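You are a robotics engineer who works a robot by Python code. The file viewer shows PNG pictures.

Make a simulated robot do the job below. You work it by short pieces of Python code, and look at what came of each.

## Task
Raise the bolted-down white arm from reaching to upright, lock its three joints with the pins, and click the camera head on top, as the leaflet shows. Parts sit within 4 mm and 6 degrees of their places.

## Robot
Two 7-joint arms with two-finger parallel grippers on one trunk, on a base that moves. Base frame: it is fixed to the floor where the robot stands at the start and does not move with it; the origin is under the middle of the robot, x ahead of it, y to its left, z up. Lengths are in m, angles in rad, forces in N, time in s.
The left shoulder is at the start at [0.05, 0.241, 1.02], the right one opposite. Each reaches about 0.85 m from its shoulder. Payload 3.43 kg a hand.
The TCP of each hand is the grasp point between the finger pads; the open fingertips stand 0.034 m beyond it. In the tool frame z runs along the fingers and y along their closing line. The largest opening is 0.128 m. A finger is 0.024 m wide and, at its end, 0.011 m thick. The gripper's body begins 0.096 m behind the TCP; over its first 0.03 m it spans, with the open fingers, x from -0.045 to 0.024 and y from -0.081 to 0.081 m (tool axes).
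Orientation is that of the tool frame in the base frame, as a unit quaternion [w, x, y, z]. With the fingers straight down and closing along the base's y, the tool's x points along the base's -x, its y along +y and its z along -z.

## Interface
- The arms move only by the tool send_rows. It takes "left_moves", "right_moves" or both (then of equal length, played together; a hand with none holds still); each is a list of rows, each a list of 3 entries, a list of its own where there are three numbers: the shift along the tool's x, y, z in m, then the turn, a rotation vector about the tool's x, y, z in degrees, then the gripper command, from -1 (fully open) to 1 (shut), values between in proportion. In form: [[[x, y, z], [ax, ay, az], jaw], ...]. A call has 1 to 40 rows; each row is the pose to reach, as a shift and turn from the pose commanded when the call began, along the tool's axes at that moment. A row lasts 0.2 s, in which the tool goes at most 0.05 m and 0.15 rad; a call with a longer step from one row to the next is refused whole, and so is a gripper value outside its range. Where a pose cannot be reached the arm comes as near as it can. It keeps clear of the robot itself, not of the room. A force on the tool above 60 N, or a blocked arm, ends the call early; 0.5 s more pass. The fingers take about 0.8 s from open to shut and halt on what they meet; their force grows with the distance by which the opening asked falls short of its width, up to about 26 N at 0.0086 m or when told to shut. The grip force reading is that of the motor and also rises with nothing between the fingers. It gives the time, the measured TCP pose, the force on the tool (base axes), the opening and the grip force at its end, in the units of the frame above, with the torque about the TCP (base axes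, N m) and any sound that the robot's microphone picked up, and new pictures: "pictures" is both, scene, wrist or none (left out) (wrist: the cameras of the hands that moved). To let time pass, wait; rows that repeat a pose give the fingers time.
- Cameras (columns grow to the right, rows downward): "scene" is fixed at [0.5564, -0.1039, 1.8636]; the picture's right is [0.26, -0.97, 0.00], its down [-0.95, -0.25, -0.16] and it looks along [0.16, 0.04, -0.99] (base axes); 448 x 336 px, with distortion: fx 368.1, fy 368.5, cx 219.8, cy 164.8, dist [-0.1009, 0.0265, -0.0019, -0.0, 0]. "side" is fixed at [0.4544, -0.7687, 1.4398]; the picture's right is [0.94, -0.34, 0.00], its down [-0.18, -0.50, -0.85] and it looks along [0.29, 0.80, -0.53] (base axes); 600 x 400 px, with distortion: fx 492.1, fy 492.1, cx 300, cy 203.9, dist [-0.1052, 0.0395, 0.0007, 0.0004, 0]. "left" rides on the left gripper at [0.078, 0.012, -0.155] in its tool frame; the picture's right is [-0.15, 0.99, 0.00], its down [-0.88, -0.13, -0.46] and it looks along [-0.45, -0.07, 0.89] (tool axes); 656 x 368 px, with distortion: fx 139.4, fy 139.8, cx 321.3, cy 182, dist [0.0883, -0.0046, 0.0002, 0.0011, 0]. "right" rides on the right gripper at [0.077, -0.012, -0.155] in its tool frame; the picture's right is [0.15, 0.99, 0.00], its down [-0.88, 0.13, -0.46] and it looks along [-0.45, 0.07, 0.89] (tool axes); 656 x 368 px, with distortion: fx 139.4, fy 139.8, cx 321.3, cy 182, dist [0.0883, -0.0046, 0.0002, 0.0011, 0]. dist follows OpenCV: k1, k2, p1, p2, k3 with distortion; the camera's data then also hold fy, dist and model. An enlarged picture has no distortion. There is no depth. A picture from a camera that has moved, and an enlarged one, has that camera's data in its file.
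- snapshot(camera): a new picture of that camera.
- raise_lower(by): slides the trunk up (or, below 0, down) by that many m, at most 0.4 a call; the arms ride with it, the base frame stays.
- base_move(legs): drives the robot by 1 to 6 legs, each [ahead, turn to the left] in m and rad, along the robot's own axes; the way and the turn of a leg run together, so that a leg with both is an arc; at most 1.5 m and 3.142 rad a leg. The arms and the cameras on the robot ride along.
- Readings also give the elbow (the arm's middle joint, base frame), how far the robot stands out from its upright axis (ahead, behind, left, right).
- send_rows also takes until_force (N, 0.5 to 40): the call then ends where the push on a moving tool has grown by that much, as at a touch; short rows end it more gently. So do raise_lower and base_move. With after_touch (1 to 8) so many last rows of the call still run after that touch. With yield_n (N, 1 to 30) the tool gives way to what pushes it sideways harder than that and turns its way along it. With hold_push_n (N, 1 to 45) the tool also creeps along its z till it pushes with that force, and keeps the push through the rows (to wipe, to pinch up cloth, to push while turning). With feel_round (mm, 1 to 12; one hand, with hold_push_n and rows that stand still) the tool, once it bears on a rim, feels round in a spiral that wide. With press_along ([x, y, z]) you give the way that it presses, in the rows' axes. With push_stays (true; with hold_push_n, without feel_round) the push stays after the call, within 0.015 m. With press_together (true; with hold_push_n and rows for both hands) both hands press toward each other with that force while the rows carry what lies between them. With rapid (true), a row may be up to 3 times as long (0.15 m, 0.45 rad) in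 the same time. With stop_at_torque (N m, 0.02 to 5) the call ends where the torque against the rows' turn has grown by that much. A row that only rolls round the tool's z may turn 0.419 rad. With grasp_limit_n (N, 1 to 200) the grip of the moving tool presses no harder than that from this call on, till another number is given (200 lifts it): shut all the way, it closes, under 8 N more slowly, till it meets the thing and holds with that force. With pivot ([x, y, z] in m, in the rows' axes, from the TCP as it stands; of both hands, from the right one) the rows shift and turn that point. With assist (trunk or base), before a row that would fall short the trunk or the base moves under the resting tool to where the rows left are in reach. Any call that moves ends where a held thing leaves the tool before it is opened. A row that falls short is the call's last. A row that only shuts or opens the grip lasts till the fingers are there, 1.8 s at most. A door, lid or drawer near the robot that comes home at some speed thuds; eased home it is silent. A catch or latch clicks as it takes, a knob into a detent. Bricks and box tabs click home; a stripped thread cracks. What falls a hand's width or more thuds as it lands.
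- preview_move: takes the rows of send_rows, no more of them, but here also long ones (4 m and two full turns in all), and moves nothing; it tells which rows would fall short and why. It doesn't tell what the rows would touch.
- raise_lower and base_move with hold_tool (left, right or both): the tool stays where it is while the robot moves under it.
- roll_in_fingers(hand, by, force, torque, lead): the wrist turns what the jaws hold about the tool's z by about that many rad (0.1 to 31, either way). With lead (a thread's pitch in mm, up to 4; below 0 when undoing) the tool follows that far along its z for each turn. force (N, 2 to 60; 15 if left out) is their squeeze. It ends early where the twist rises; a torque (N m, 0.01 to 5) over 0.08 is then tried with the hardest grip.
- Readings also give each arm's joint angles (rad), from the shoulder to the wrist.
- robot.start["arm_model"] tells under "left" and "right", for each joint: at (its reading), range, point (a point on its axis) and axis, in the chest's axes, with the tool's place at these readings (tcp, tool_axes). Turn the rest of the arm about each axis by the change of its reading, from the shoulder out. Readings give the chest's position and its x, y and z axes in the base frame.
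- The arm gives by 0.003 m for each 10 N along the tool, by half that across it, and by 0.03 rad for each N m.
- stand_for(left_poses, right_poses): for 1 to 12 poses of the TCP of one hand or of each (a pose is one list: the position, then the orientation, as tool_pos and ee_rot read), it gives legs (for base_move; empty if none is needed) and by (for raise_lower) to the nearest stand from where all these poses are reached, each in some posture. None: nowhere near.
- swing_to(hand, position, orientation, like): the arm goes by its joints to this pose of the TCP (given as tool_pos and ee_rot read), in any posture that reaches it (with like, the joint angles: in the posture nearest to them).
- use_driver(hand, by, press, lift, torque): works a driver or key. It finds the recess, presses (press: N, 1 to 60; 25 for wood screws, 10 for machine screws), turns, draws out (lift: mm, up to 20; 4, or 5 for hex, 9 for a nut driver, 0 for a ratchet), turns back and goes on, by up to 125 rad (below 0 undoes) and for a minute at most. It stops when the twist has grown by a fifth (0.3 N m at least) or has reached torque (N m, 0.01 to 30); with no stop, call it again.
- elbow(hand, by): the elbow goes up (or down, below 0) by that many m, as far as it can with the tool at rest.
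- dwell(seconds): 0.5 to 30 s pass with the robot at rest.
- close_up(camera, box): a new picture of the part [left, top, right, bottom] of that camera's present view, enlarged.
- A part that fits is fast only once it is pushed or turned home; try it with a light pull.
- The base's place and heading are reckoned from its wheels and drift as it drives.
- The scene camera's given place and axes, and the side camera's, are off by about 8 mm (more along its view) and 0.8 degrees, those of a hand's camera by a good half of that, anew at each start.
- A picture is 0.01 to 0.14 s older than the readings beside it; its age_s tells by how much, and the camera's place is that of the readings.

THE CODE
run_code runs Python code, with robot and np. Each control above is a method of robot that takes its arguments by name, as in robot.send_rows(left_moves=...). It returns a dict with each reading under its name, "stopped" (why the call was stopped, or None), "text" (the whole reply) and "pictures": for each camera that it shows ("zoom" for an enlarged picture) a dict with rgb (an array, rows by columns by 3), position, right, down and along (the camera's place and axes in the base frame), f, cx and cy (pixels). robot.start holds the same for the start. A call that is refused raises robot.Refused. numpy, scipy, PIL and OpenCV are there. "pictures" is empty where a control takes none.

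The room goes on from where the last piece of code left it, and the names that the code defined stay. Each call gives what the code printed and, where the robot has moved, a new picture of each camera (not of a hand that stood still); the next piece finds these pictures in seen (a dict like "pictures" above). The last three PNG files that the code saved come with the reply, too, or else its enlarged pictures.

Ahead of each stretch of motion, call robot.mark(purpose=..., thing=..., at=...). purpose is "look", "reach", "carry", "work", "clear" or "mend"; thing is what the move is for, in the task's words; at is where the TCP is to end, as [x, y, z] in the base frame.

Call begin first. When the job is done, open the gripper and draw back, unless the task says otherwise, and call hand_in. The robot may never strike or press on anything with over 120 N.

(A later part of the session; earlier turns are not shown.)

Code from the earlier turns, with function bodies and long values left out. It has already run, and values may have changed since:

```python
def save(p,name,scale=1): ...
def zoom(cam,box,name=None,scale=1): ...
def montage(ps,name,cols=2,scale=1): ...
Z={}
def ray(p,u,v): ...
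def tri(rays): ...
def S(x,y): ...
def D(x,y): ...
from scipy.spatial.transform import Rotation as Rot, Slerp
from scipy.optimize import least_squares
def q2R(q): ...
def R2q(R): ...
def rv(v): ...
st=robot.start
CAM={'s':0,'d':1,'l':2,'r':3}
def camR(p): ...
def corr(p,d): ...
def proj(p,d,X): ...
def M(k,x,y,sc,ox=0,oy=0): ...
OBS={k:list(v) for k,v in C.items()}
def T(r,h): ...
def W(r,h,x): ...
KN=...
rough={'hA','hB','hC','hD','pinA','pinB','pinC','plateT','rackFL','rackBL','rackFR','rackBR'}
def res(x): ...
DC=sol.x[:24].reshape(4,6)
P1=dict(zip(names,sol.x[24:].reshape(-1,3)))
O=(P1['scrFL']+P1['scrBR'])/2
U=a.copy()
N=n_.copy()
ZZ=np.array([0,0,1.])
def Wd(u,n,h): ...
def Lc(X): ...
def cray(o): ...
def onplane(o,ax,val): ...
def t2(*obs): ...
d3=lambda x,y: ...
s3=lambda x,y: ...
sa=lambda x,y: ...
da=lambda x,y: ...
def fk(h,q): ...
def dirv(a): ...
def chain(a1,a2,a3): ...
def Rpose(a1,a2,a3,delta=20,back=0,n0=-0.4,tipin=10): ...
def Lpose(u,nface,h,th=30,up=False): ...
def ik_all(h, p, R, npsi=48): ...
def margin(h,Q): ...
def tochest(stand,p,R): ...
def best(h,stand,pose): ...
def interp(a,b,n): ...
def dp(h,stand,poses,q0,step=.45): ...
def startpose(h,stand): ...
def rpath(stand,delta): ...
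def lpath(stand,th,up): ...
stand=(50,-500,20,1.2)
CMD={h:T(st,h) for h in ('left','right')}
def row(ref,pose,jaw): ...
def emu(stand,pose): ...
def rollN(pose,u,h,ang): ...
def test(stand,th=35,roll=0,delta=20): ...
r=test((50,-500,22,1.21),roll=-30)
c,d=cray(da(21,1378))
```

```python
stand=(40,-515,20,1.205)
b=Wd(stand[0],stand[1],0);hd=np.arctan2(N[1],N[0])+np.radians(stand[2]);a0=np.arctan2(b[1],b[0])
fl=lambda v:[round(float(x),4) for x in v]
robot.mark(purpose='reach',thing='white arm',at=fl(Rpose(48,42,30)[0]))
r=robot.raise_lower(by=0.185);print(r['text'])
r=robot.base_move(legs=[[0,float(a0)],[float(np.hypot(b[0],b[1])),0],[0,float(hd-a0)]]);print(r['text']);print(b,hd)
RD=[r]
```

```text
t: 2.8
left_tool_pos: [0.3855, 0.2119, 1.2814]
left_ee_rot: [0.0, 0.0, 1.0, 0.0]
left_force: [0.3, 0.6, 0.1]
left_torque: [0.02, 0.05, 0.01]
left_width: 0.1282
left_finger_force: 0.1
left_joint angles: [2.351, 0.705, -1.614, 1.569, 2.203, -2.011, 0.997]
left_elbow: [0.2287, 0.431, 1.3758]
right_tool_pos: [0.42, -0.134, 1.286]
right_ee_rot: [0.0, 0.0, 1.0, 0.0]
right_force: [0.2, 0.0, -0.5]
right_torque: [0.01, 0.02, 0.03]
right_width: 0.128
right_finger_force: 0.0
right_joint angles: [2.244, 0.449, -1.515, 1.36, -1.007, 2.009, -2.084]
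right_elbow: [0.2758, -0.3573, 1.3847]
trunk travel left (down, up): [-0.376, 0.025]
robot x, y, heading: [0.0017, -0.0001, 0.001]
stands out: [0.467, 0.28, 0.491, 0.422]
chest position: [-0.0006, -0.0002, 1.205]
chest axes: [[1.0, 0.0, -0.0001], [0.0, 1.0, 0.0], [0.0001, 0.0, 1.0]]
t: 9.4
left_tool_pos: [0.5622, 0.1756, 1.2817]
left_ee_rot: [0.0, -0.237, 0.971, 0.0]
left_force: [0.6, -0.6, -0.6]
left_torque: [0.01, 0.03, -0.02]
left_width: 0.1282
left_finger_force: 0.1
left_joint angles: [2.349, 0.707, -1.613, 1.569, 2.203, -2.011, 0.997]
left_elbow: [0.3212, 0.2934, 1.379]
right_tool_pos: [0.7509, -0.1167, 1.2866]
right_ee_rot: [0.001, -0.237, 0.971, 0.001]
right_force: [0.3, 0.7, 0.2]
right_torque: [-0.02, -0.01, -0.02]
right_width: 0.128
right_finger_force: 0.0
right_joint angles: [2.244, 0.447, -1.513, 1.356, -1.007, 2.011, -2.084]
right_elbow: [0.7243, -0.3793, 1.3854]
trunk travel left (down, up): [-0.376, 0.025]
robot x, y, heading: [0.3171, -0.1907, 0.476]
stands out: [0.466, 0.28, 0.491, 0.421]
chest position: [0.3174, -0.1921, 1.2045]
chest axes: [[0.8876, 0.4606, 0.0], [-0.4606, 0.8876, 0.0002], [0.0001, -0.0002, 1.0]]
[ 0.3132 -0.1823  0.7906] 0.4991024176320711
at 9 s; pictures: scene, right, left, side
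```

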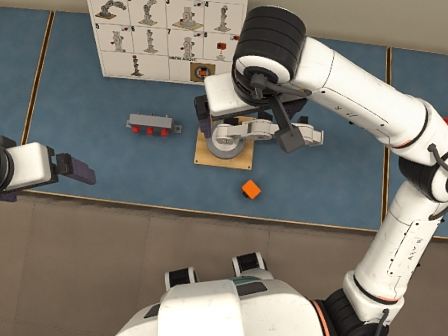

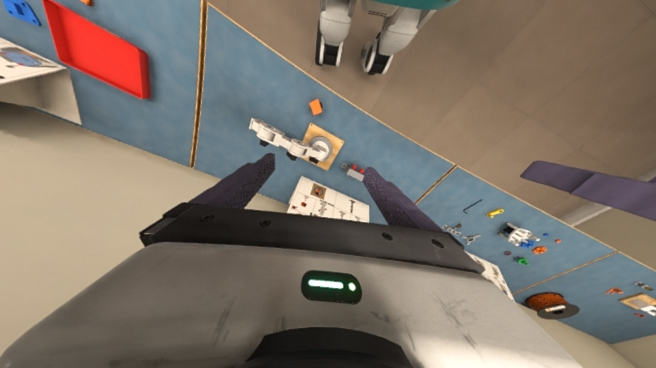

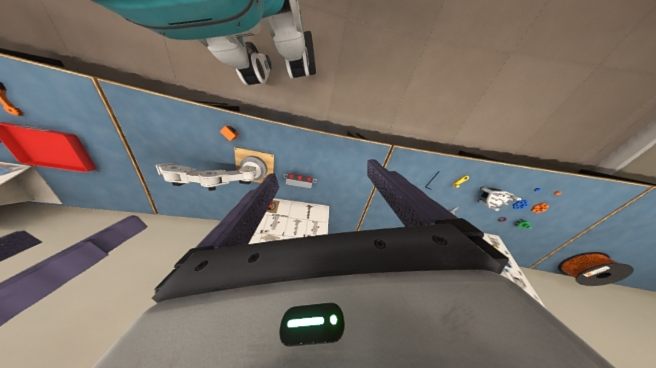

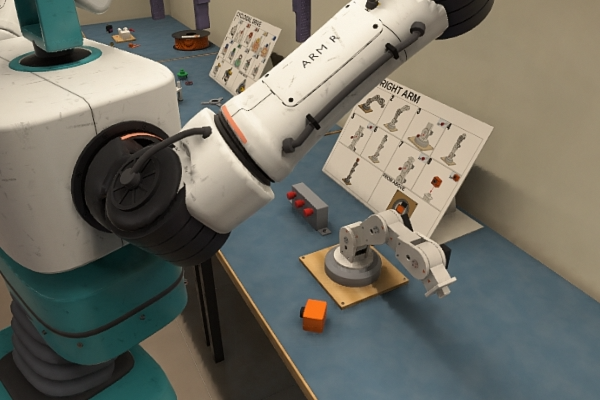

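```python
Z['r1']=zoom('right',[235,92,385,187]); Z['l1']=zoom('left',[150,115,325,205]); Z['l1b']=zoom('left',[212,130,322,192]);Z['r1b']=zoom('right',[265,118,375,182])
save(Z['r1'],'a.png',2.5);save(Z['l1'],'b.png',2.5)
def he(r,h,p):
    t,R=T(r,h);print(h,R.T@(p['position']-t),R.T@p['right'],R.T@p['along'])
he(r,'right',Z['r1']);he(r,'left',Z['l1'])
p=zoom('scene',[188,100,284,172]);print(p['position'],p['right'])
```

```text
right [ 0.078  -0.0119 -0.1583] [0.1451 0.9894 0.0005] [-0.4505  0.0656  0.8905]
left [ 0.0778  0.0109 -0.1551] [-0.1468  0.9892  0.0002] [-0.4492 -0.0667  0.891 ]
[ 0.5564 -0.1039  1.8636] [ 0.2574 -0.9663  0.    ]
at 9 s; pictures: a.png, b.png
```

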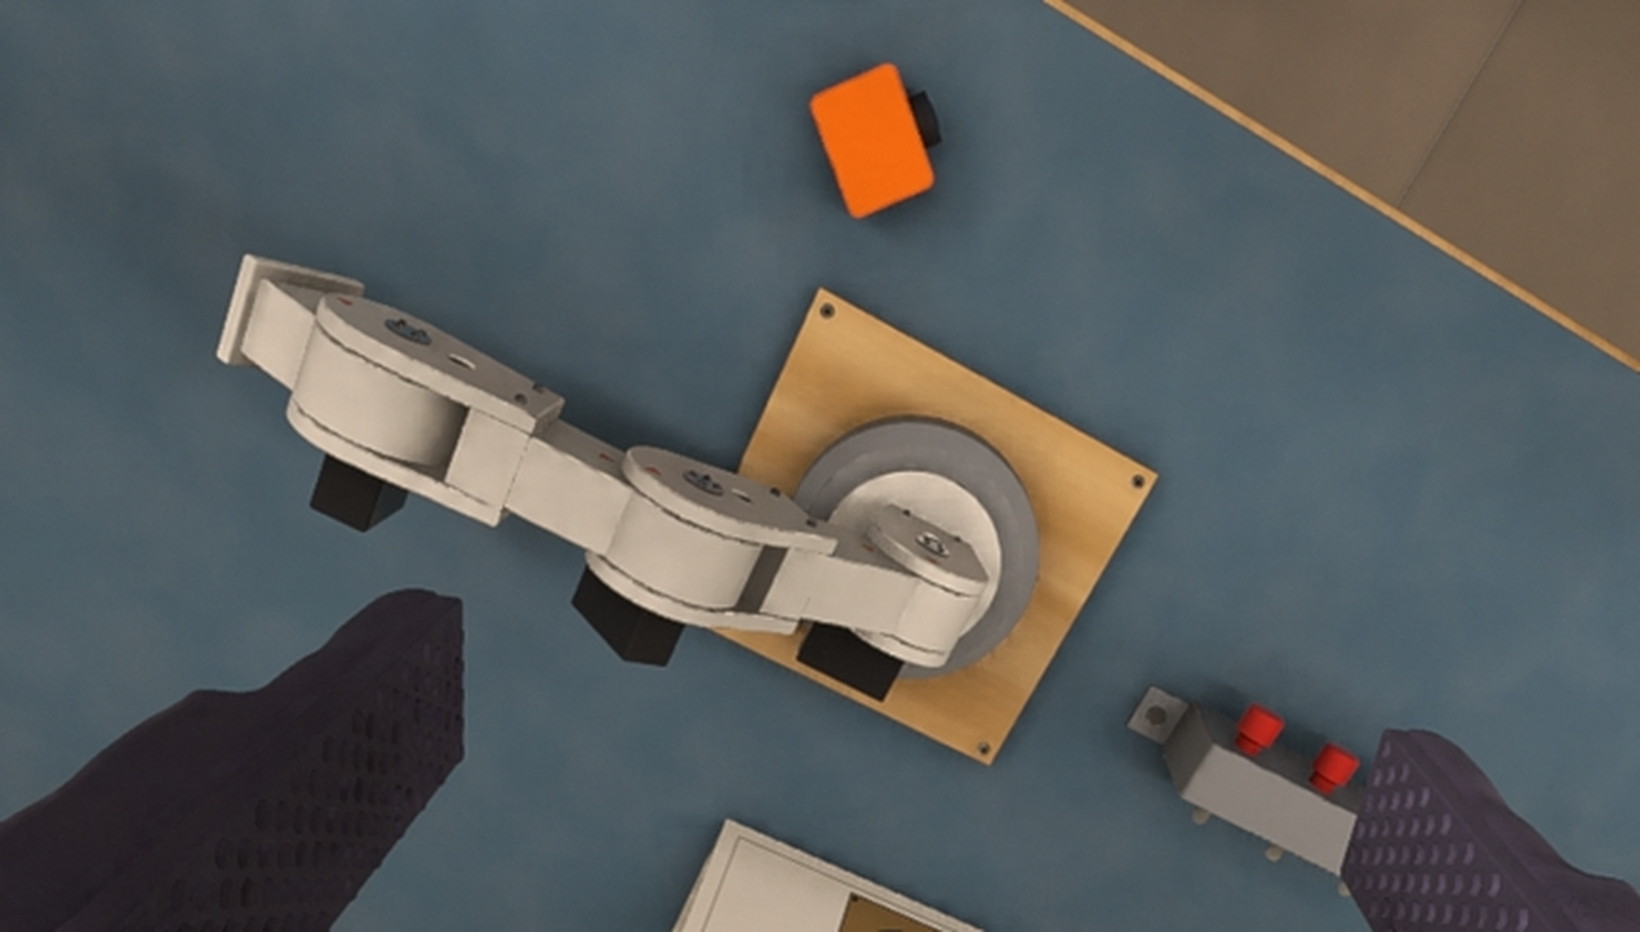

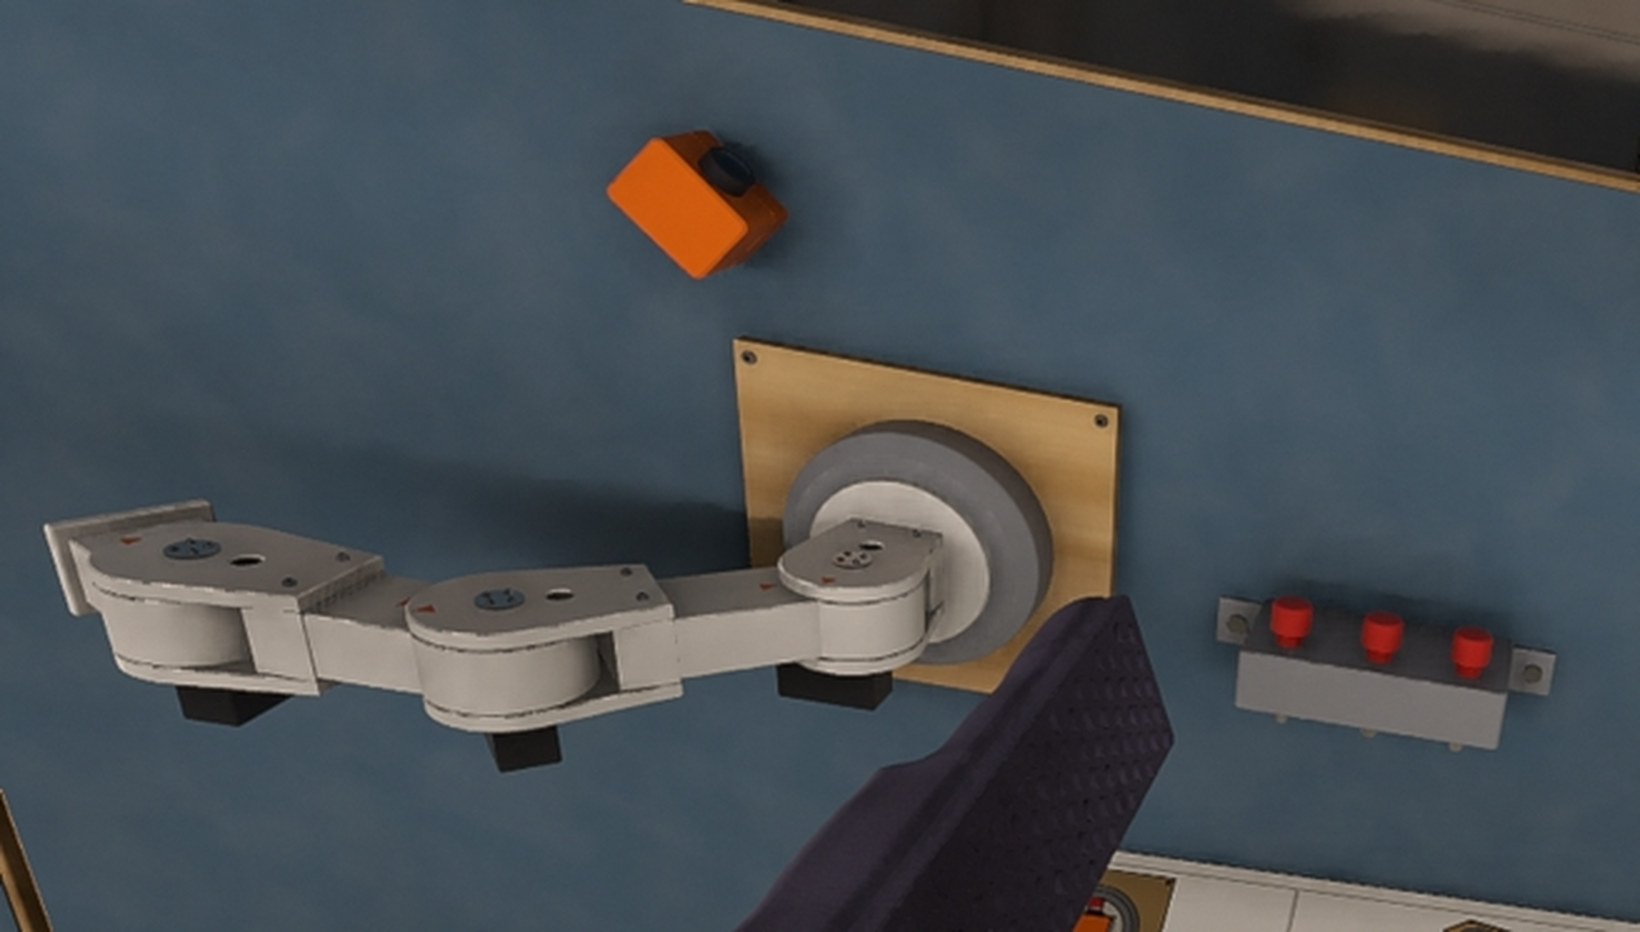

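```python
def add(k,sc,d,ox=0,oy=0):
    for n,(x,y) in d.items(): OBS.setdefault(n,[]).append(M(k,x,y,sc,ox,oy))
add('r1',2.5,{'scrFR':(827,311),'scrFL':(1138,481),'scrBL':(984,749),'hub1':(932,544),'hub2':(704,482),'hole2':(741,495),'hub3':(408,331),'hole3':(461,361),'s2a':(811,523),'s2b':(775,491),'s3a':(520,398),'rackscr':(1156,715),'hA':(857,218),'hB':(811,101),'hC':(892,64),'hD':(933,183),'rackFR':(1214,743),'rackBR':(1182,794),'plateT':(217,355)})
add('l1',2.5,{'scrFR':(749,357),'scrFL':(1101,421),'hub1':(852,558),'hole1':(872,545),'hub2':(499,599),'hole2':(560,594),'hub3':(192,548),'hole3':(247,560),'s2a':(643,597),'s2b':(627,571),'s3a':(290,582),'s3b':(343,556),'m1a':(828,580),'m1b':(766,587),'m2a':(427,608),'m3a':(130,540),'rackscr':(1238,623),'hA':(698,278),'hB':(608,191),'hC':(656,138),'hD':(747,227),'rackFR':(1242,651),'rackBR':(1237,707),'rackFL':(1506,693),'rackBL':(1497,749),'plateT':(71,612)})
OBS['scrBL'].append(S(137,129));OBS['hole1'].append(D(298,219))
P1['scrBL']=Wd(-78,73,0);P1['hole1']=Wd(0,-20,60)
B0=np.array([.317,-.191,0]);OLD={'r0','l0'}
def isold(k): return k[0] in 'sd' or k in OLD
def campose(k,dc,dr,pp=None):
    d=dc[CAM[k[0]]].copy()
    if pp is not None and k in pp: d=d+pp[k]
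    o,R=corr(Z[k],d)
    if isold(k):
        Rz=rv([0,0,dr[2]]);o=Rz@(o-B0)+B0+np.array([dr[0],dr[1],0]);R=Rz@R
    return o,R
def pj(k,cp,X):
    p=Z[k];x=(np.atleast_2d(X)-cp[0])@cp[1]
    return np.stack([p['cx']+p['f']*x[:,0]/x[:,2],p['cy']+p['f']*x[:,1]/x[:,2]],1)
KN2=[];DR=np.zeros(3);PP={}
def BA(verbose=True):
    global DC,DR,P1,PP,O,U,N
    names=list(OBS);keys=sorted({o[0] for n in names for o in OBS[n]}|{o[0] for _,o,_ in KN2});hk=[k for k in keys if k[0] in 'lr'];nn=len(names)*3
    def unpack(x): return x[:24].reshape(4,6),x[24:27],dict(zip(names,x[27:27+nn].reshape(-1,3))),dict(zip(hk,x[27+nn:].reshape(-1,6)))
    def res(x):
        d,dr,X,pp=unpack(x);r=[];cp={k:campose(k,d,dr,pp) for k in keys}
        r+=list((d/np.array([[.006,.006,.01,.009,.009,.009]]*2+[[.003,.003,.004,.005,.005,.005]]*2)).ravel());r+=list(dr/[.02,.02,.03])
        for k in hk: r+=list(pp[k]/np.array([.0004]*3+[.001]*3))
        for n in names:
            for o in OBS[n]: r+=list((pj(o[0],cp[o[0]],X[n])[0]-o[1:])/(2 if n in rough else .5))
        for Xk,o,s in KN: r+=list((proj(Z[o[0]],d[CAM[o[0][0]]],Xk)[0]-o[1:])/s)
        for Xk,o,s in KN2: r+=list((pj(o[0],cp[o[0]],Xk)[0]-o[1:])/s)
        r+=[(X['scrFL'][2]-X['scrFR'][2])/.0001,(X['scrBR'][2]-X['scrFR'][2])/.0001,(X['scrBL'][2]-X['scrFR'][2])/.0001]
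        a=X['scrFR']-X['scrFL'];a[2]=0;a/=np.linalg.norm(a);n_=np.array([-a[1],a[0],0])
        r+=[(X['hub1']-X['hub2'])@n_/.0002,(X['hub1']-X['hub3'])@n_/.0002,(X['m1a']-X['m2a'])@n_/.0002,(X['m1a']-X['m3a'])@n_/.0002,(X['hole1']-X['hole3'])@n_/.0002]
        return np.array(r)
    x0=np.r_[DC.ravel(),DR,np.array([P1[n] for n in names]).ravel(),np.zeros(6*len(hk))]
    sol=least_squares(res,x0,x_scale=.001,max_nfev=12)
    DC,DR,P1,PP=unpack(sol.x);sd=np.sqrt(np.diag(np.linalg.inv(sol.jac.T@sol.jac)))
    a=P1['scrFR']-P1['scrFL'];a[2]=0;U=a/np.linalg.norm(a);N=np.array([-U[1],U[0],0]);O=(P1['scrFL']+P1['scrBR']+P1['scrBL']+P1['scrFR'])/4
    print('cost',sol.cost,len(sol.fun)-len(x0));print(DC,DR);print('sd',sd[12:24],sd[27:30]);print('O',O,'yaw',np.degrees(np.arctan2(N[1],N[0])))
    if verbose:
        for n in names: print(n,Lc(P1[n]),end='; ')
        print();print(PP)
def cray(o):
    p=Z[o[0]];c,R=campose(o[0],DC,DR,PP);d=R@np.array([(o[1]-p['cx'])/p['f'],(o[2]-p['cy'])/p['f'],1]);return c,d/np.linalg.norm(d)
BA();print(Lc(B0))
```

```text
cost 29.1859628591689 162
[[ 0.0029 -0.004   0.0082  0.0061  0.0094 -0.003 ]
 [-0.0042 -0.001   0.0015 -0.0054 -0.0012 -0.0011]
 [-0.0013 -0.0047  0.0054  0.001   0.0019  0.0007]
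 [ 0.0018  0.0041  0.004   0.0028  0.0013 -0.0001]] [ 0.0071 -0.0041 -0.0051]
sd [0.0009 0.0009 0.0015 0.0027 0.0026 0.0024 0.0009 0.0008 0.0013 0.0025 0.0027 0.003 ] [0.0012 0.0012 0.0021]
O [ 0.823  -0.0722  0.7901] yaw 8.276024199451355
scrFL [-77.9 -73.1   0. ]; scrFR [ 77.9 -73.1  -0. ]; scrBR [78.  73.1 -0. ]; hub1 [  0.3 -21.2  78.1]; hub2 [ 89.1 -21.2 158.2]; hole2 [ 75.6 -20.  146.3]; hub3 [194.2 -21.1 157.9]; hole3 [176.2 -20.1 157.8]; m1a [ -0.  -20.3  98.7]; m1b [ 24.7 -13.3  99.9]; m2a [104.6 -20.4 171.8]; m2b [122.3 -13.4 157.3]; m3a [215.  -20.4 157.9]; rackscr [-145.7   19.7   -3.6]; rackFL [-280.1    5.5   49.9]; rackBL [-280.3   34.5   51. ]; rackFR [-158.     5.1   50.7]; rackBR [-158.5   34.8   50.4]; s2a [ 49.9 -21.1 139. ]; s2b [ 65.9 -21.2 121.1]; s3a [152.1 -21.1 169.9]; s3b [152.1 -21.2 145.8]; pinA [-261.1  -14.3   35.5]; pinB [-218.9  -14.6   36. ]; pinC [-177.   -14.6   35.9]; hA [  83.1 -112.3   25. ]; hB [ 116.4 -140.6   24.5]; hC [  93.5 -167.    24.6]; hD [  60.8 -137.8   25.3]; plateT [248.5  16.7 154.4]; scrBL [-78.  73.  -0.]; hole1 [  0.2 -20.   60.2]; 
{'l0': array([-0.0001, -0.    , -0.    ,  0.0001, -0.0002,  0.0001]), 'l1': array([ 0.0001,  0.    ,  0.    , -0.0002,  0.0003, -0.0001]), 'r0': array([ 0.0001,  0.    , -0.    , -0.    ,  0.0003, -0.    ]), 'r1': array([-0.0001, -0.    , -0.0001,  0.0003, -0.0002,  0.    ])}
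[  44.7 -517.8 -790.1]
at 9 s; pictures: none, as the robot has not moved
```

```python
from scipy.interpolate import make_interp_spline
from math import comb
H1=np.array([0.2,78.1]);L1,L2,L3=119.7,105.,49.
jw=lambda w:float(np.clip(1-2*w/128,-1,1))
LAST=r;CMD={h:T(r,h) for h in ('left','right')};JAW={'left':-1.,'right':-1.}
def bez(a,b,via=(),rot_end=1.0,rot_start=0.):
    P=np.array([a[0],*via,b[0]]);n=len(P)-1;rr=Rot.from_matrix(a[1].T@b[1]).as_rotvec()
    def f(s):
        w=np.array([comb(n,i)*s**i*(1-s)**(n-i) for i in range(n+1)]);t=np.clip((s-rot_start)/(rot_end-rot_start),0,1)
        return w@P,a[1]@rv(rr*t)
    return f
def ease(n,a=.25):
    t=np.arange(1,n+1)/n;v=1/(1-a)
    return np.where(t<a,v*t*t/(2*a),np.where(t>1-a,1-v*(1-t)**2/(2*a),v*(t-a/2)))
def nrows(f,v=.04,w=.13):
    for n in range(2,41):
        P=[f(0)]+[f(s) for s in ease(n)]
        if all(np.linalg.norm(a[0]-b[0])<=v and np.linalg.norm(Rot.from_matrix(a[1].T@b[1]).as_rotvec())<=w for a,b in zip(P,P[1:])): return n
    return 40
def mk(h,f,n,jaw=None):
    j0=JAW[h];j1=j0 if jaw is None else jaw
    return [(f(s),j0+(j1-j0)*min(1,(i+1)/max(1,.6*n))) for i,s in enumerate(ease(n))]
def show(r,hs=('left','right')):
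    print('t',r['t'],'stopped',r['stopped'],'chest',r['chest position'])
    for h in hs:
        F=np.array(r[h+'_force']);Tq=np.array(r[h+'_torque'])
        print(h,'tcp',Lc(r[h+'_tool_pos']),'cmd',Lc(CMD[h][0]),'rot err',np.degrees(Rot.from_matrix(q2R(r[h+'_ee_rot'])@CMD[h][1].T).as_rotvec()@np.array([U,N,ZZ]).T).round(2),'F',np.round([F@U,F@N,F[2]],1),'T',np.round([Tq@U,Tq@N,Tq[2]],2),'w',r[h+'_width'],r[h+'_finger_force'],'q',r[h+'_joint angles'])
    known=('t','stopped','text','pictures','trunk travel left (down, up)','robot x, y, heading','stands out','chest position','chest axes')
    for k in r:
        if k not in known and not any(k==h+x for h in ('left','right') for x in ('_tool_pos','_ee_rot','_force','_torque','_width','_finger_force','_joint angles','_elbow')): print('  ',k,':',r[k])
def run(left=None,right=None,preview=False,**kw):
    global LAST
    A={h+'_moves':[row(CMD[h],p,j) for p,j in pl] for h,pl in (('left',left),('right',right)) if pl}
    if preview: print(robot.preview_move(**A)['text']);return
    r=robot.send_rows(**A,**kw);LAST=r;RD.append(r)
    for h,pl in (('left',left),('right',right)):
        if pl:
            CMD[h]=pl[-1][0];JAW[h]=pl[-1][1]
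    show(r)
    if r['stopped']: print(r['text'])
    return r
TH=35;DEL=20
gR=Rpose(48,42,30,DEL,back=45);gL=Lpose(-177,5-38,36+6,TH)
fR=bez(CMD['right'],gR,[Wd(300,-60,380),Wd(375,0,130)],rot_end=.9);fL=bez(CMD['left'],gL,[Wd(-185,-110,110)],rot_end=.85)
n=max(nrows(fR),nrows(fL));print(n)
pR=mk('right',fR,n,jw(62));pL=mk('left',fL,n,jw(31))
for (p,j),(q,_) in list(zip(pR,pL))[::2]: print(Lc(p[0]+p[1][:,2]*.034),Lc(p[0]-p[1][:,2]*.236),'|',Lc(q[0]+q[1][:,2]*.034),Lc(q[0]-q[1][:,2]*.236),Lc(q[0]+q[1]@[.078,.012,-.155]))
run(pL,pR,preview=True)
```

```text
28
[ 36.1 -77.7 461.3] [ 37.9 -76.6 731.3] | [-282.2 -221.5  455. ] [-282.  -222.5  725. ] [-267.9 -299.9  643.7]
[ 56.1 -77.8 451.5] [ 67.5 -63.8 721. ] | [-277.1 -214.4  434.6] [-275.6 -223.7  704.4] [-262.6 -298.6  620.8]
[ 93.4 -77.2 430.7] [125.3 -39.  696.1] | [-267.3 -200.6  395.3] [-263.4 -226.3  664. ] [-252.8 -296.2  575.8]
[142.8 -74.6 397.1] [208.2  -4.7 649.6] | [-253.6 -180.7  340.2] [-246.6 -230.9  605.4] [-239.4 -292.8  511. ]
[191.  -69.4 355.6] [297.4  29.3 583.3] | [-238.9 -158.7  281.8] [-229.5 -237.1  540. ] [-226.  -288.8  439.5]
[229.3 -61.9 313.3] [376.6  54.6 507.3] | [-225.8 -138.2  229.8] [-215. -244.  478.] [-214.9 -284.7  372.5]
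[258.6 -52.6 271.8] [443.9  69.8 425.4] | [-214.1 -119.2  184.1] [-203.1 -251.1  419.4] [-206.1 -280.4  310.2]
[279.1 -42.1 232.9] [497.3  74.  341.7] | [-203.9 -101.7  144.7] [-193.8 -258.2  364.5] [-199.6 -275.6  252.9]
[291.6 -30.7 198.1] [535.4  67.  260.7] | [-195.2  -85.7  111.7] [-187.1 -265.1  313.3] [-195.3 -270.2  200.6]
[296.3 -19.3 169. ] [556.9  49.3 186.9] | [-188.   -71.4   84.8] [-183.  -271.4  266.2] [-193.2 -264.2  153.8]
[293.8  -8.6 147.1] [561.1  22.  124.6] | [-182.3  -58.7   64.2] [-181.4 -277.   223.2] [-193.2 -257.5  112.4]
[285.8  -1.5 134.7] [551.7  -1.5  87.9] | [-179.   -50.5   49.5] [-179.  -271.7  204.3] [-191.  -250.1   94. ]
[277.1  -0.5 129. ] [543.   -0.5  82.2] | [-177.6  -45.8   41.7] [-177.6 -267.   196.5] [-189.6 -245.4   86.2]
[271.8  -0.4 127.7] [537.7  -0.4  80.8] | [-177.1  -43.6   38.5] [-177.1 -264.8  193.4] [-189.1 -243.2   83. ]
every row is in reach
at 9 s; pictures: scene, side
```

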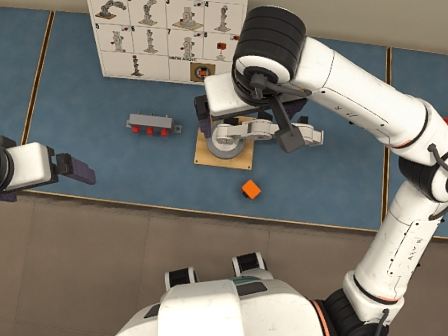

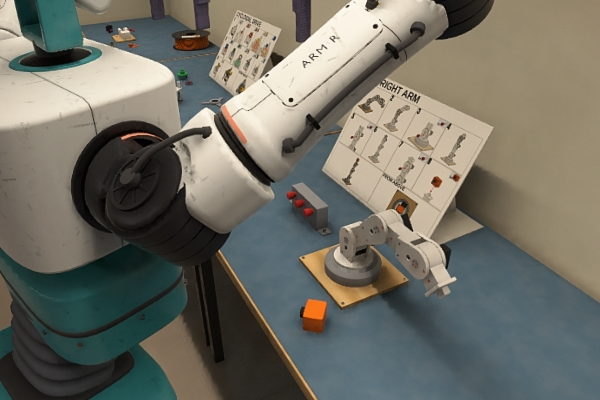

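```python
robot.mark(purpose='reach',thing='white arm (right hand) and first pin (left hand)',at=fl(gR[0]))
r=run(pL,pR)
```

```text
t 15.2 stopped None chest [0.3161, -0.1915, 1.2039]
left tcp [-176.7  -71.8   58.5] cmd [-177.   -71.2   57.7] rot err [-0.18 -0.13  0.44] F [-0.4  0.3  0. ] T [ 0.04 -0.01  0.02] w 0.0312 0.0 q [1.384, 0.527, -2.161, 2.012, -0.023, -1.103, 1.906]
right tcp [302.9  -2.8 122.5] cmd [304.5  -0.4 121.7] rot err [-0.16  0.08 -0.26] F [-0.  -0.7  0. ] T [ 0.04 -0.02 -0.02] w 0.062 0.1 q [0.901, 1.077, -2.019, 0.738, 0.62, 1.883, -2.452]
   left joints allow a turn about the tool's z of : [5.236, -2.793]
   right joints allow a turn about the tool's z of : [5.411, -0.524]
at 15 s; pictures: scene, right, left, side
```

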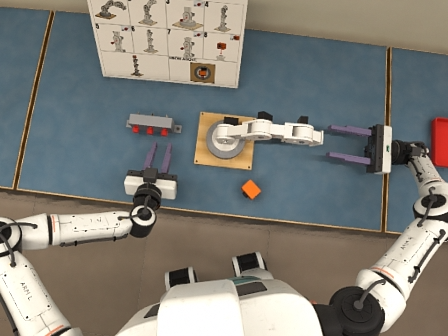

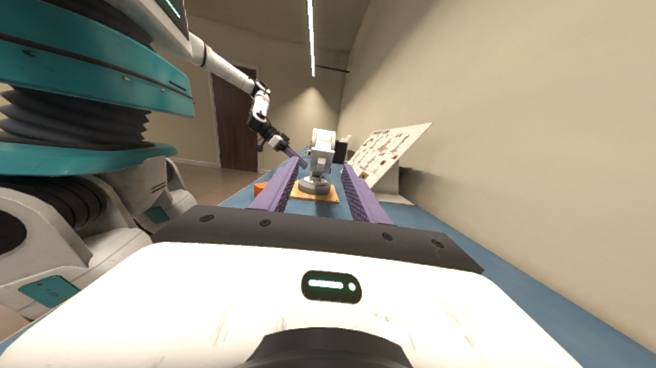

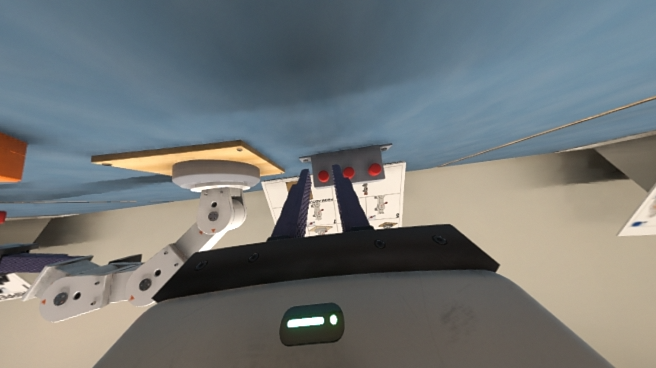

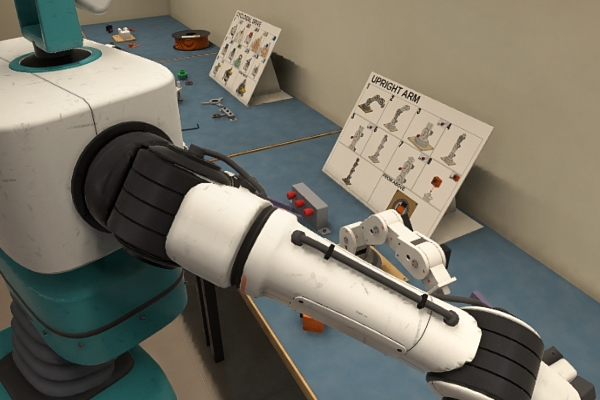

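```python
R2=r
Z['r2']=zoom('right',[255,120,385,210]); Z['l2']=zoom('left',[285,135,395,197]); Z['l2b']=zoom('left',[170,125,340,245])
Z['s_R2']=zoom('scene',[290,110,365,166]);Z['s_L2']=zoom('scene',[120,112,195,168])
save(Z['r2'],'a.png',2.5);montage([Z['l2'],Z['l2b']],'b.png',1,2);montage([Z['s_R2'],Z['s_L2']],'c.png',2,2)
he(r,'right',Z['r2']);he(r,'left',Z['l2'])
def FK(r,h):
    p,R=fk(h,r[h+'_joint angles'])[:2];A=np.array(r['chest axes']).T;return np.array(r['chest position'])+A@p,A@R
for h in ('left','right'): print(Lc(FK(r,h)[0]))
```

```text
right [ 0.0792 -0.0121 -0.1571] [0.1468 0.9891 0.0031] [-0.4513  0.064   0.8901]
left [ 0.0762  0.0132 -0.1542] [-0.1465  0.9893  0.004 ] [-0.4511 -0.0704  0.8897]
[-177.1  -72.6   58.6]
[303.6  -2.5 122.3]
at 15 s; pictures: a.png, b.png, c.png
```

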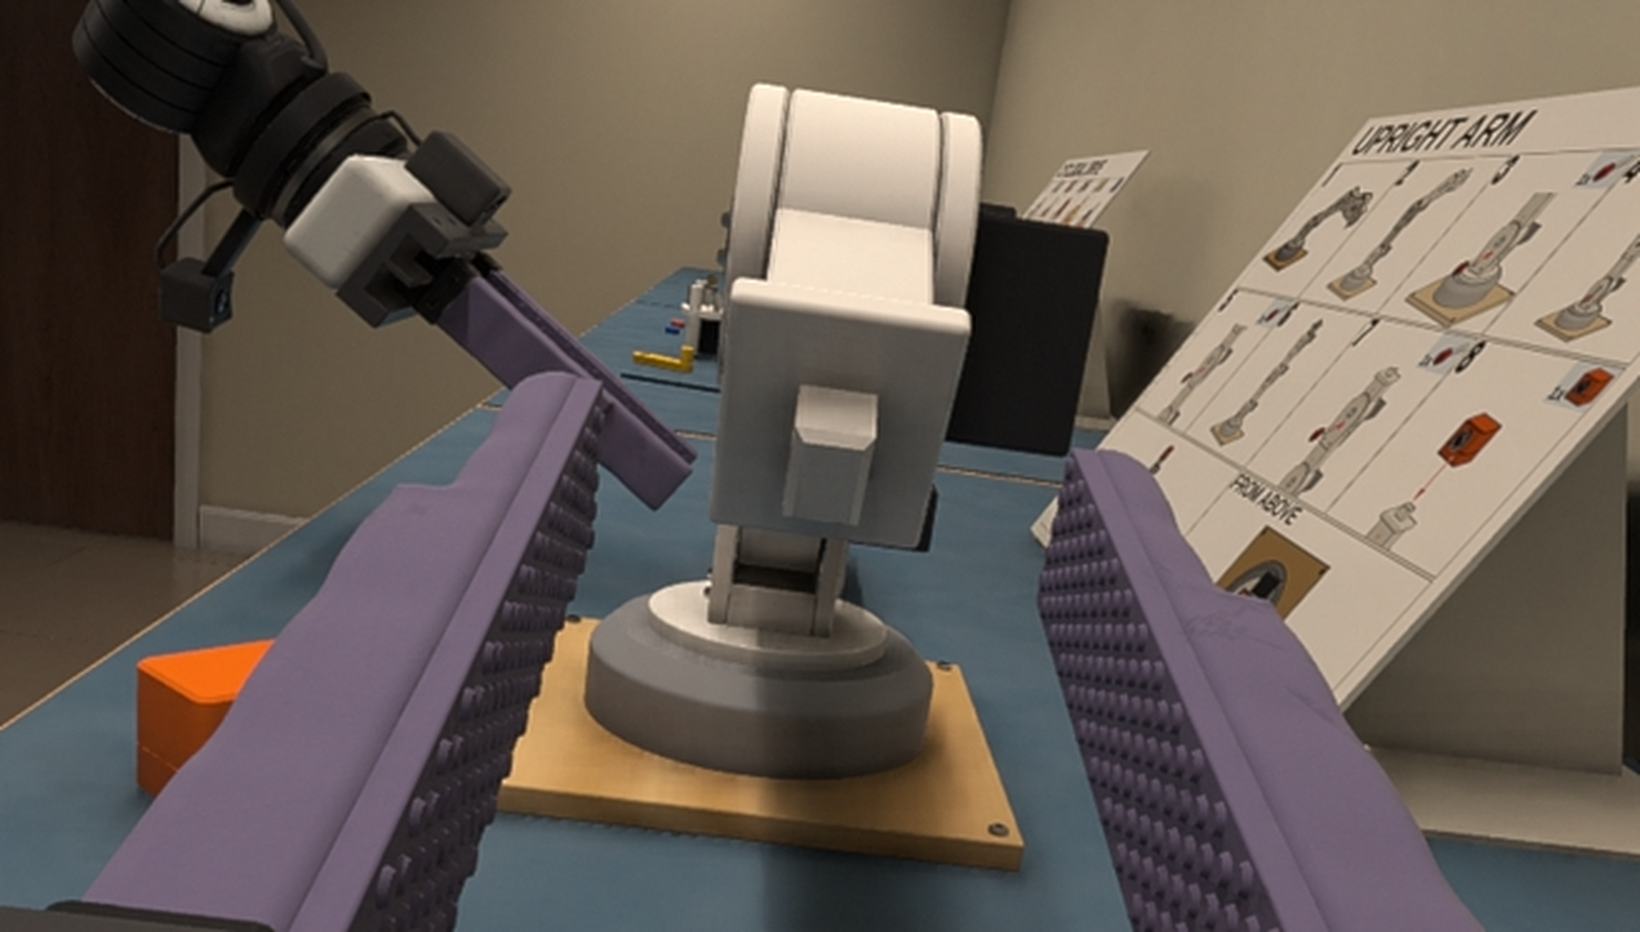

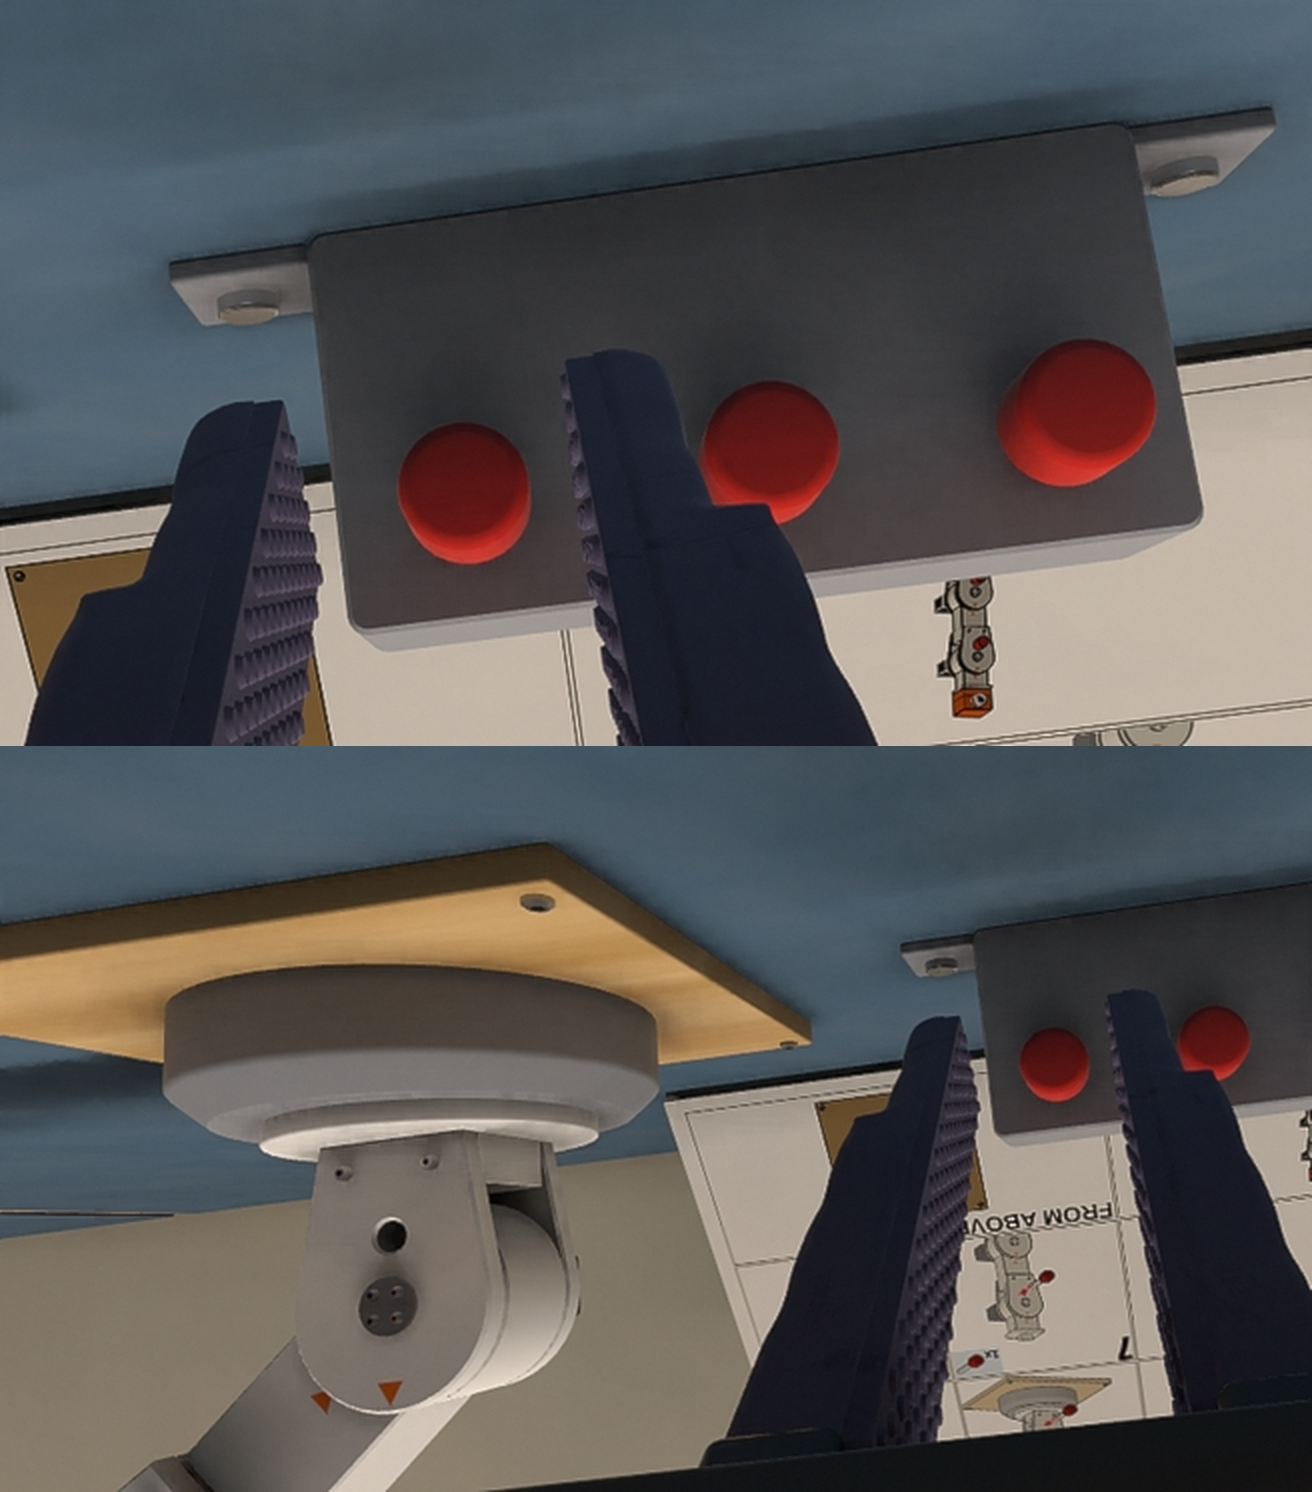

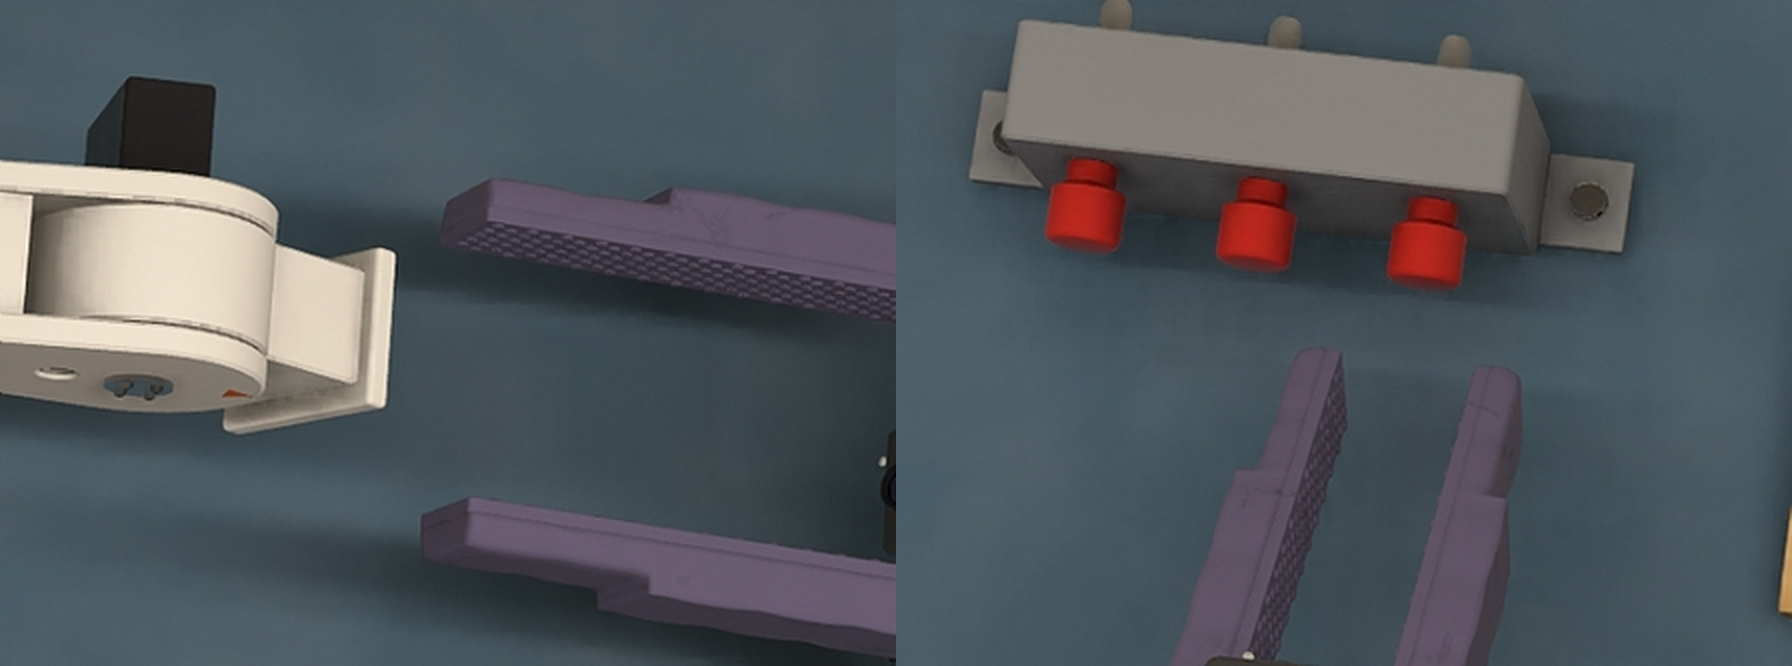

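```python
def E(r,h):
    a=T(r,h);b=FK(r,h);return (a[0]+b[0])/2,a[1]@rv(Rot.from_matrix(a[1].T@b[1]).as_rotvec()/2)
def tip(r,h,sx,sy): t,R=E(r,h);return t+R@np.array([sx*.012,sy*(r[h+'_width']/2+.0005),.0332])
add('r2',2.5,{'scrBR':(999,828),'scrBL':(944,663),'scrFL':(573,618),'plateT':(970,315)})
add('l2',2,{'pinC':(463,486),'pinB':(773,444),'pinA':(1089,400),'rackscr':(249,313),'rackFR':(354,628),'rackBR':(383,651),'rackFL':(1202,522)})
add('l2b',2,{'scrFL':(537,906),'scrBL':(789,1047),'hole1':(389,1235),'hub1':(387,1306),'m1a':(390,1389),'m1b':(322,1401)},0,746)
KN2+=[(tip(R2,'right',1,-1),M('r2',601,380,2.5),1.5),(tip(R2,'right',1,1),M('r2',1071,449,2.5),1.5),(tip(R2,'left',1,-1),M('l2',283,400,2),2),(tip(R2,'left',1,1),M('l2',566,360,2),2),
(tip(R2,'right',1,1),M('s_R2',489,222,2),1.2),(tip(R2,'right',1,-1),M('s_R2',470,497,2),1.2),(tip(R2,'right',-1,1),M('s_R2',441,246,2),1.5),(tip(R2,'right',-1,-1),M('s_R2',422,515,2),1.5),
(tip(R2,'left',-1,1),M('s_L2',1340,351,2,896),1.2),(tip(R2,'left',-1,-1),M('s_L2',1476,367,2,896),1.2),(tip(R2,'left',1,-1),M('r2',656,510,2.5),1.5)]
KN=[(x,o,s*2) for x,o,s in KN]
BA()
for Xk,o,s in KN2: print(o[0],(pj(o[0],campose(o[0],DC,DR,PP),Xk)[0]-o[1:]).round(1),Lc(Xk))
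print([onplane(M('r2',x,y,2.5),0,u_) for x,y,u_ in [(731,303,250),(971,334,250),(712,524,228),(920,550,228)]])
```

```text
cost 40.08112744242286 218
[[ 0.004  -0.0058  0.0079  0.0042  0.0077 -0.0021]
 [-0.0033 -0.0019  0.0027 -0.0058 -0.0025  0.0005]
 [-0.0019 -0.0059  0.0026  0.0002  0.0045  0.0006]
 [ 0.0013  0.0049  0.0038  0.0045  0.0038  0.0023]] [ 0.0065 -0.0037 -0.0056]
sd [0.0006 0.0006 0.0007 0.0014 0.0015 0.0014 0.0006 0.0006 0.0008 0.0013 0.0012 0.0016] [0.0003 0.0003 0.0004]
O [ 0.8218 -0.0716  0.7908] yaw 8.210986520606172
scrFL [-77.9 -72.9  -0. ]; scrFR [ 77.8 -72.9  -0. ]; scrBR [78.  72.9 -0. ]; hub1 [  0.1 -20.7  77.4]; hub2 [ 89.3 -20.8 157.9]; hole2 [ 75.8 -19.7 146. ]; hub3 [194.2 -20.7 157.6]; hole3 [176.2 -19.7 157.5]; m1a [  0.  -19.9  98.3]; m1b [ 24.8 -13.1  99.8]; m2a [104.8 -20.  171.5]; m2b [122.4 -13.  157. ]; m3a [215.  -20.  157.6]; rackscr [-145.8   19.8   -4. ]; rackFL [-280.3    5.6   49.8]; rackBL [-280.5   34.8   50.4]; rackFR [-158.4    5.5   49.9]; rackBR [-158.9   35.1   50.4]; s2a [ 50.  -20.8 138.7]; s2b [ 66.  -20.9 120.8]; s3a [152.2 -20.7 169.6]; s3b [152.2 -20.8 145.5]; pinA [-261.5  -13.9   34.3]; pinB [-219.5  -14.1   34.7]; pinC [-177.5  -14.1   34.9]; hA [  83.1 -112.    24.9]; hB [ 116.3 -140.3   24.4]; hC [  93.5 -166.7   24.5]; hD [  60.8 -137.5   25.2]; plateT [248.5  17.3 153.7]; scrBL [-78.   72.9   0. ]; hole1 [  0.  -19.6  59.4]; 
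{'l0': array([-0.0001, -0.    , -0.    ,  0.0001, -0.0003,  0.0001]), 'l1': array([ 0.0002,  0.0001,  0.0002, -0.0006,  0.001 , -0.0003]), 'l2': array([-0.0001, -0.0002,  0.0001,  0.0003, -0.0002,  0.0001]), 'l2b': array([-0.    , -0.0001, -0.0003,  0.0003, -0.0003,  0.    ]), 'r0': array([ 0.0001,  0.    , -0.    , -0.0002,  0.0002, -0.0001]), 'r1': array([-0.0001, -0.    , -0.    ,  0.0002, -0.0005, -0.    ]), 'r2': array([0.0001, 0.0001, 0.0001, 0.0001, 0.0004, 0.0002])}
r2 [0.7 1.4] [273.4 -32.6 139.4]
r2 [-1.1  0. ] [273.6  30.4 139.3]
l2 [ 1.2 -0.8] [-159.9  -51.    29. ]
l2 [-1.  -0.1] [-192.1  -51.2   28.9]
s_R2 [0.1 0.4] [273.6  30.4 139.3]
s_R2 [ 0.6 -0.5] [273.4 -32.6 139.4]
s_R2 [-0.9  1. ] [269.4  30.3 115.7]
s_R2 [-0.5 -0. ] [269.2 -32.7 115.8]
s_L2 [0.7 0.2] [-192.3  -37.4   48.5]
s_L2 [-0.6 -0.9] [-160.1  -37.2   48.6]
r2 [-0.  -0.8] [-159.9  -51.    29. ]
[array([250. , -17.8, 150.4]), array([250. ,  17.9, 150.9]), array([228. , -17.2, 112.3]), array([228. ,  18.3, 112.6])]
at 15 s; pictures: none, as the robot has not moved
```

```python
H1=np.array([0.1,77.6]);L1,L2,L3=120.,105.,49.
def sync(*hs):
    for h in hs: CMD[h]=E(LAST,h)
sync('left','right')
RPf=lambda a1,a2,a3,back=0:Rpose(a1,a2,a3,DEL,back=back,n0=0.1,tipin=13)
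gR=RPf(48,42,30);gL=Lpose(-177.5,5.7,34.8,TH)
pR=mk('right',bez(CMD['right'],gR),6);pL=mk('left',bez(CMD['left'],gL,[gL[0]-N*.02]),6)
robot.mark(purpose='reach',thing='white arm (right hand) and first pin (left hand)',at=fl(gR[0]))
pR+=[(gR,1)]*3;pL+=[(gL,1)]*3
r=run(pL,pR)
Z['r3']=zoom('right',[265,120,385,200]); Z['l3']=zoom('left',[270,140,380,202]);Z['s_R3']=zoom('scene',[280,110,355,166]);Z['s_L3']=zoom('scene',[120,102,195,158])
montage([Z['r3'],Z['l3'],Z['s_R3'],Z['s_L3']],'a.png',2,1.4)
```

```text
t 18.1 stopped None chest [0.3166, -0.1921, 1.2039]
left tcp [-177.5  -31.5   50.9] cmd [-177.5  -32.5   50.5] rot err [ 0.32  0.41 -0.1 ] F [-2.2 -0.8 -0.3] T [-0.01  0.    0.03] w 0.0165 25.9 q [1.386, 0.464, -2.145, 1.861, 0.01, -1.005, 1.894]
right tcp [257.9   1.  130.2] cmd [257.4   0.1 129.7] rot err [ 0.15 -0.24  0.29] F [ 0.3 -3.2 -0.4] T [0.06 0.   0.15] w 0.0358 26.3 q [0.983, 1.122, -2.002, 0.958, 0.553, 1.707, -2.484]
   left_mean force : [0.1, 1.2, 0.15]
   right_mean force : [-2.89, -0.77, 0.78]
   left joints allow a turn about the tool's z of : [5.411, -2.793]
   right joints allow a turn about the tool's z of : [5.585, -0.524]
at 18 s; pictures: scene, right, left, side, a.png
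```

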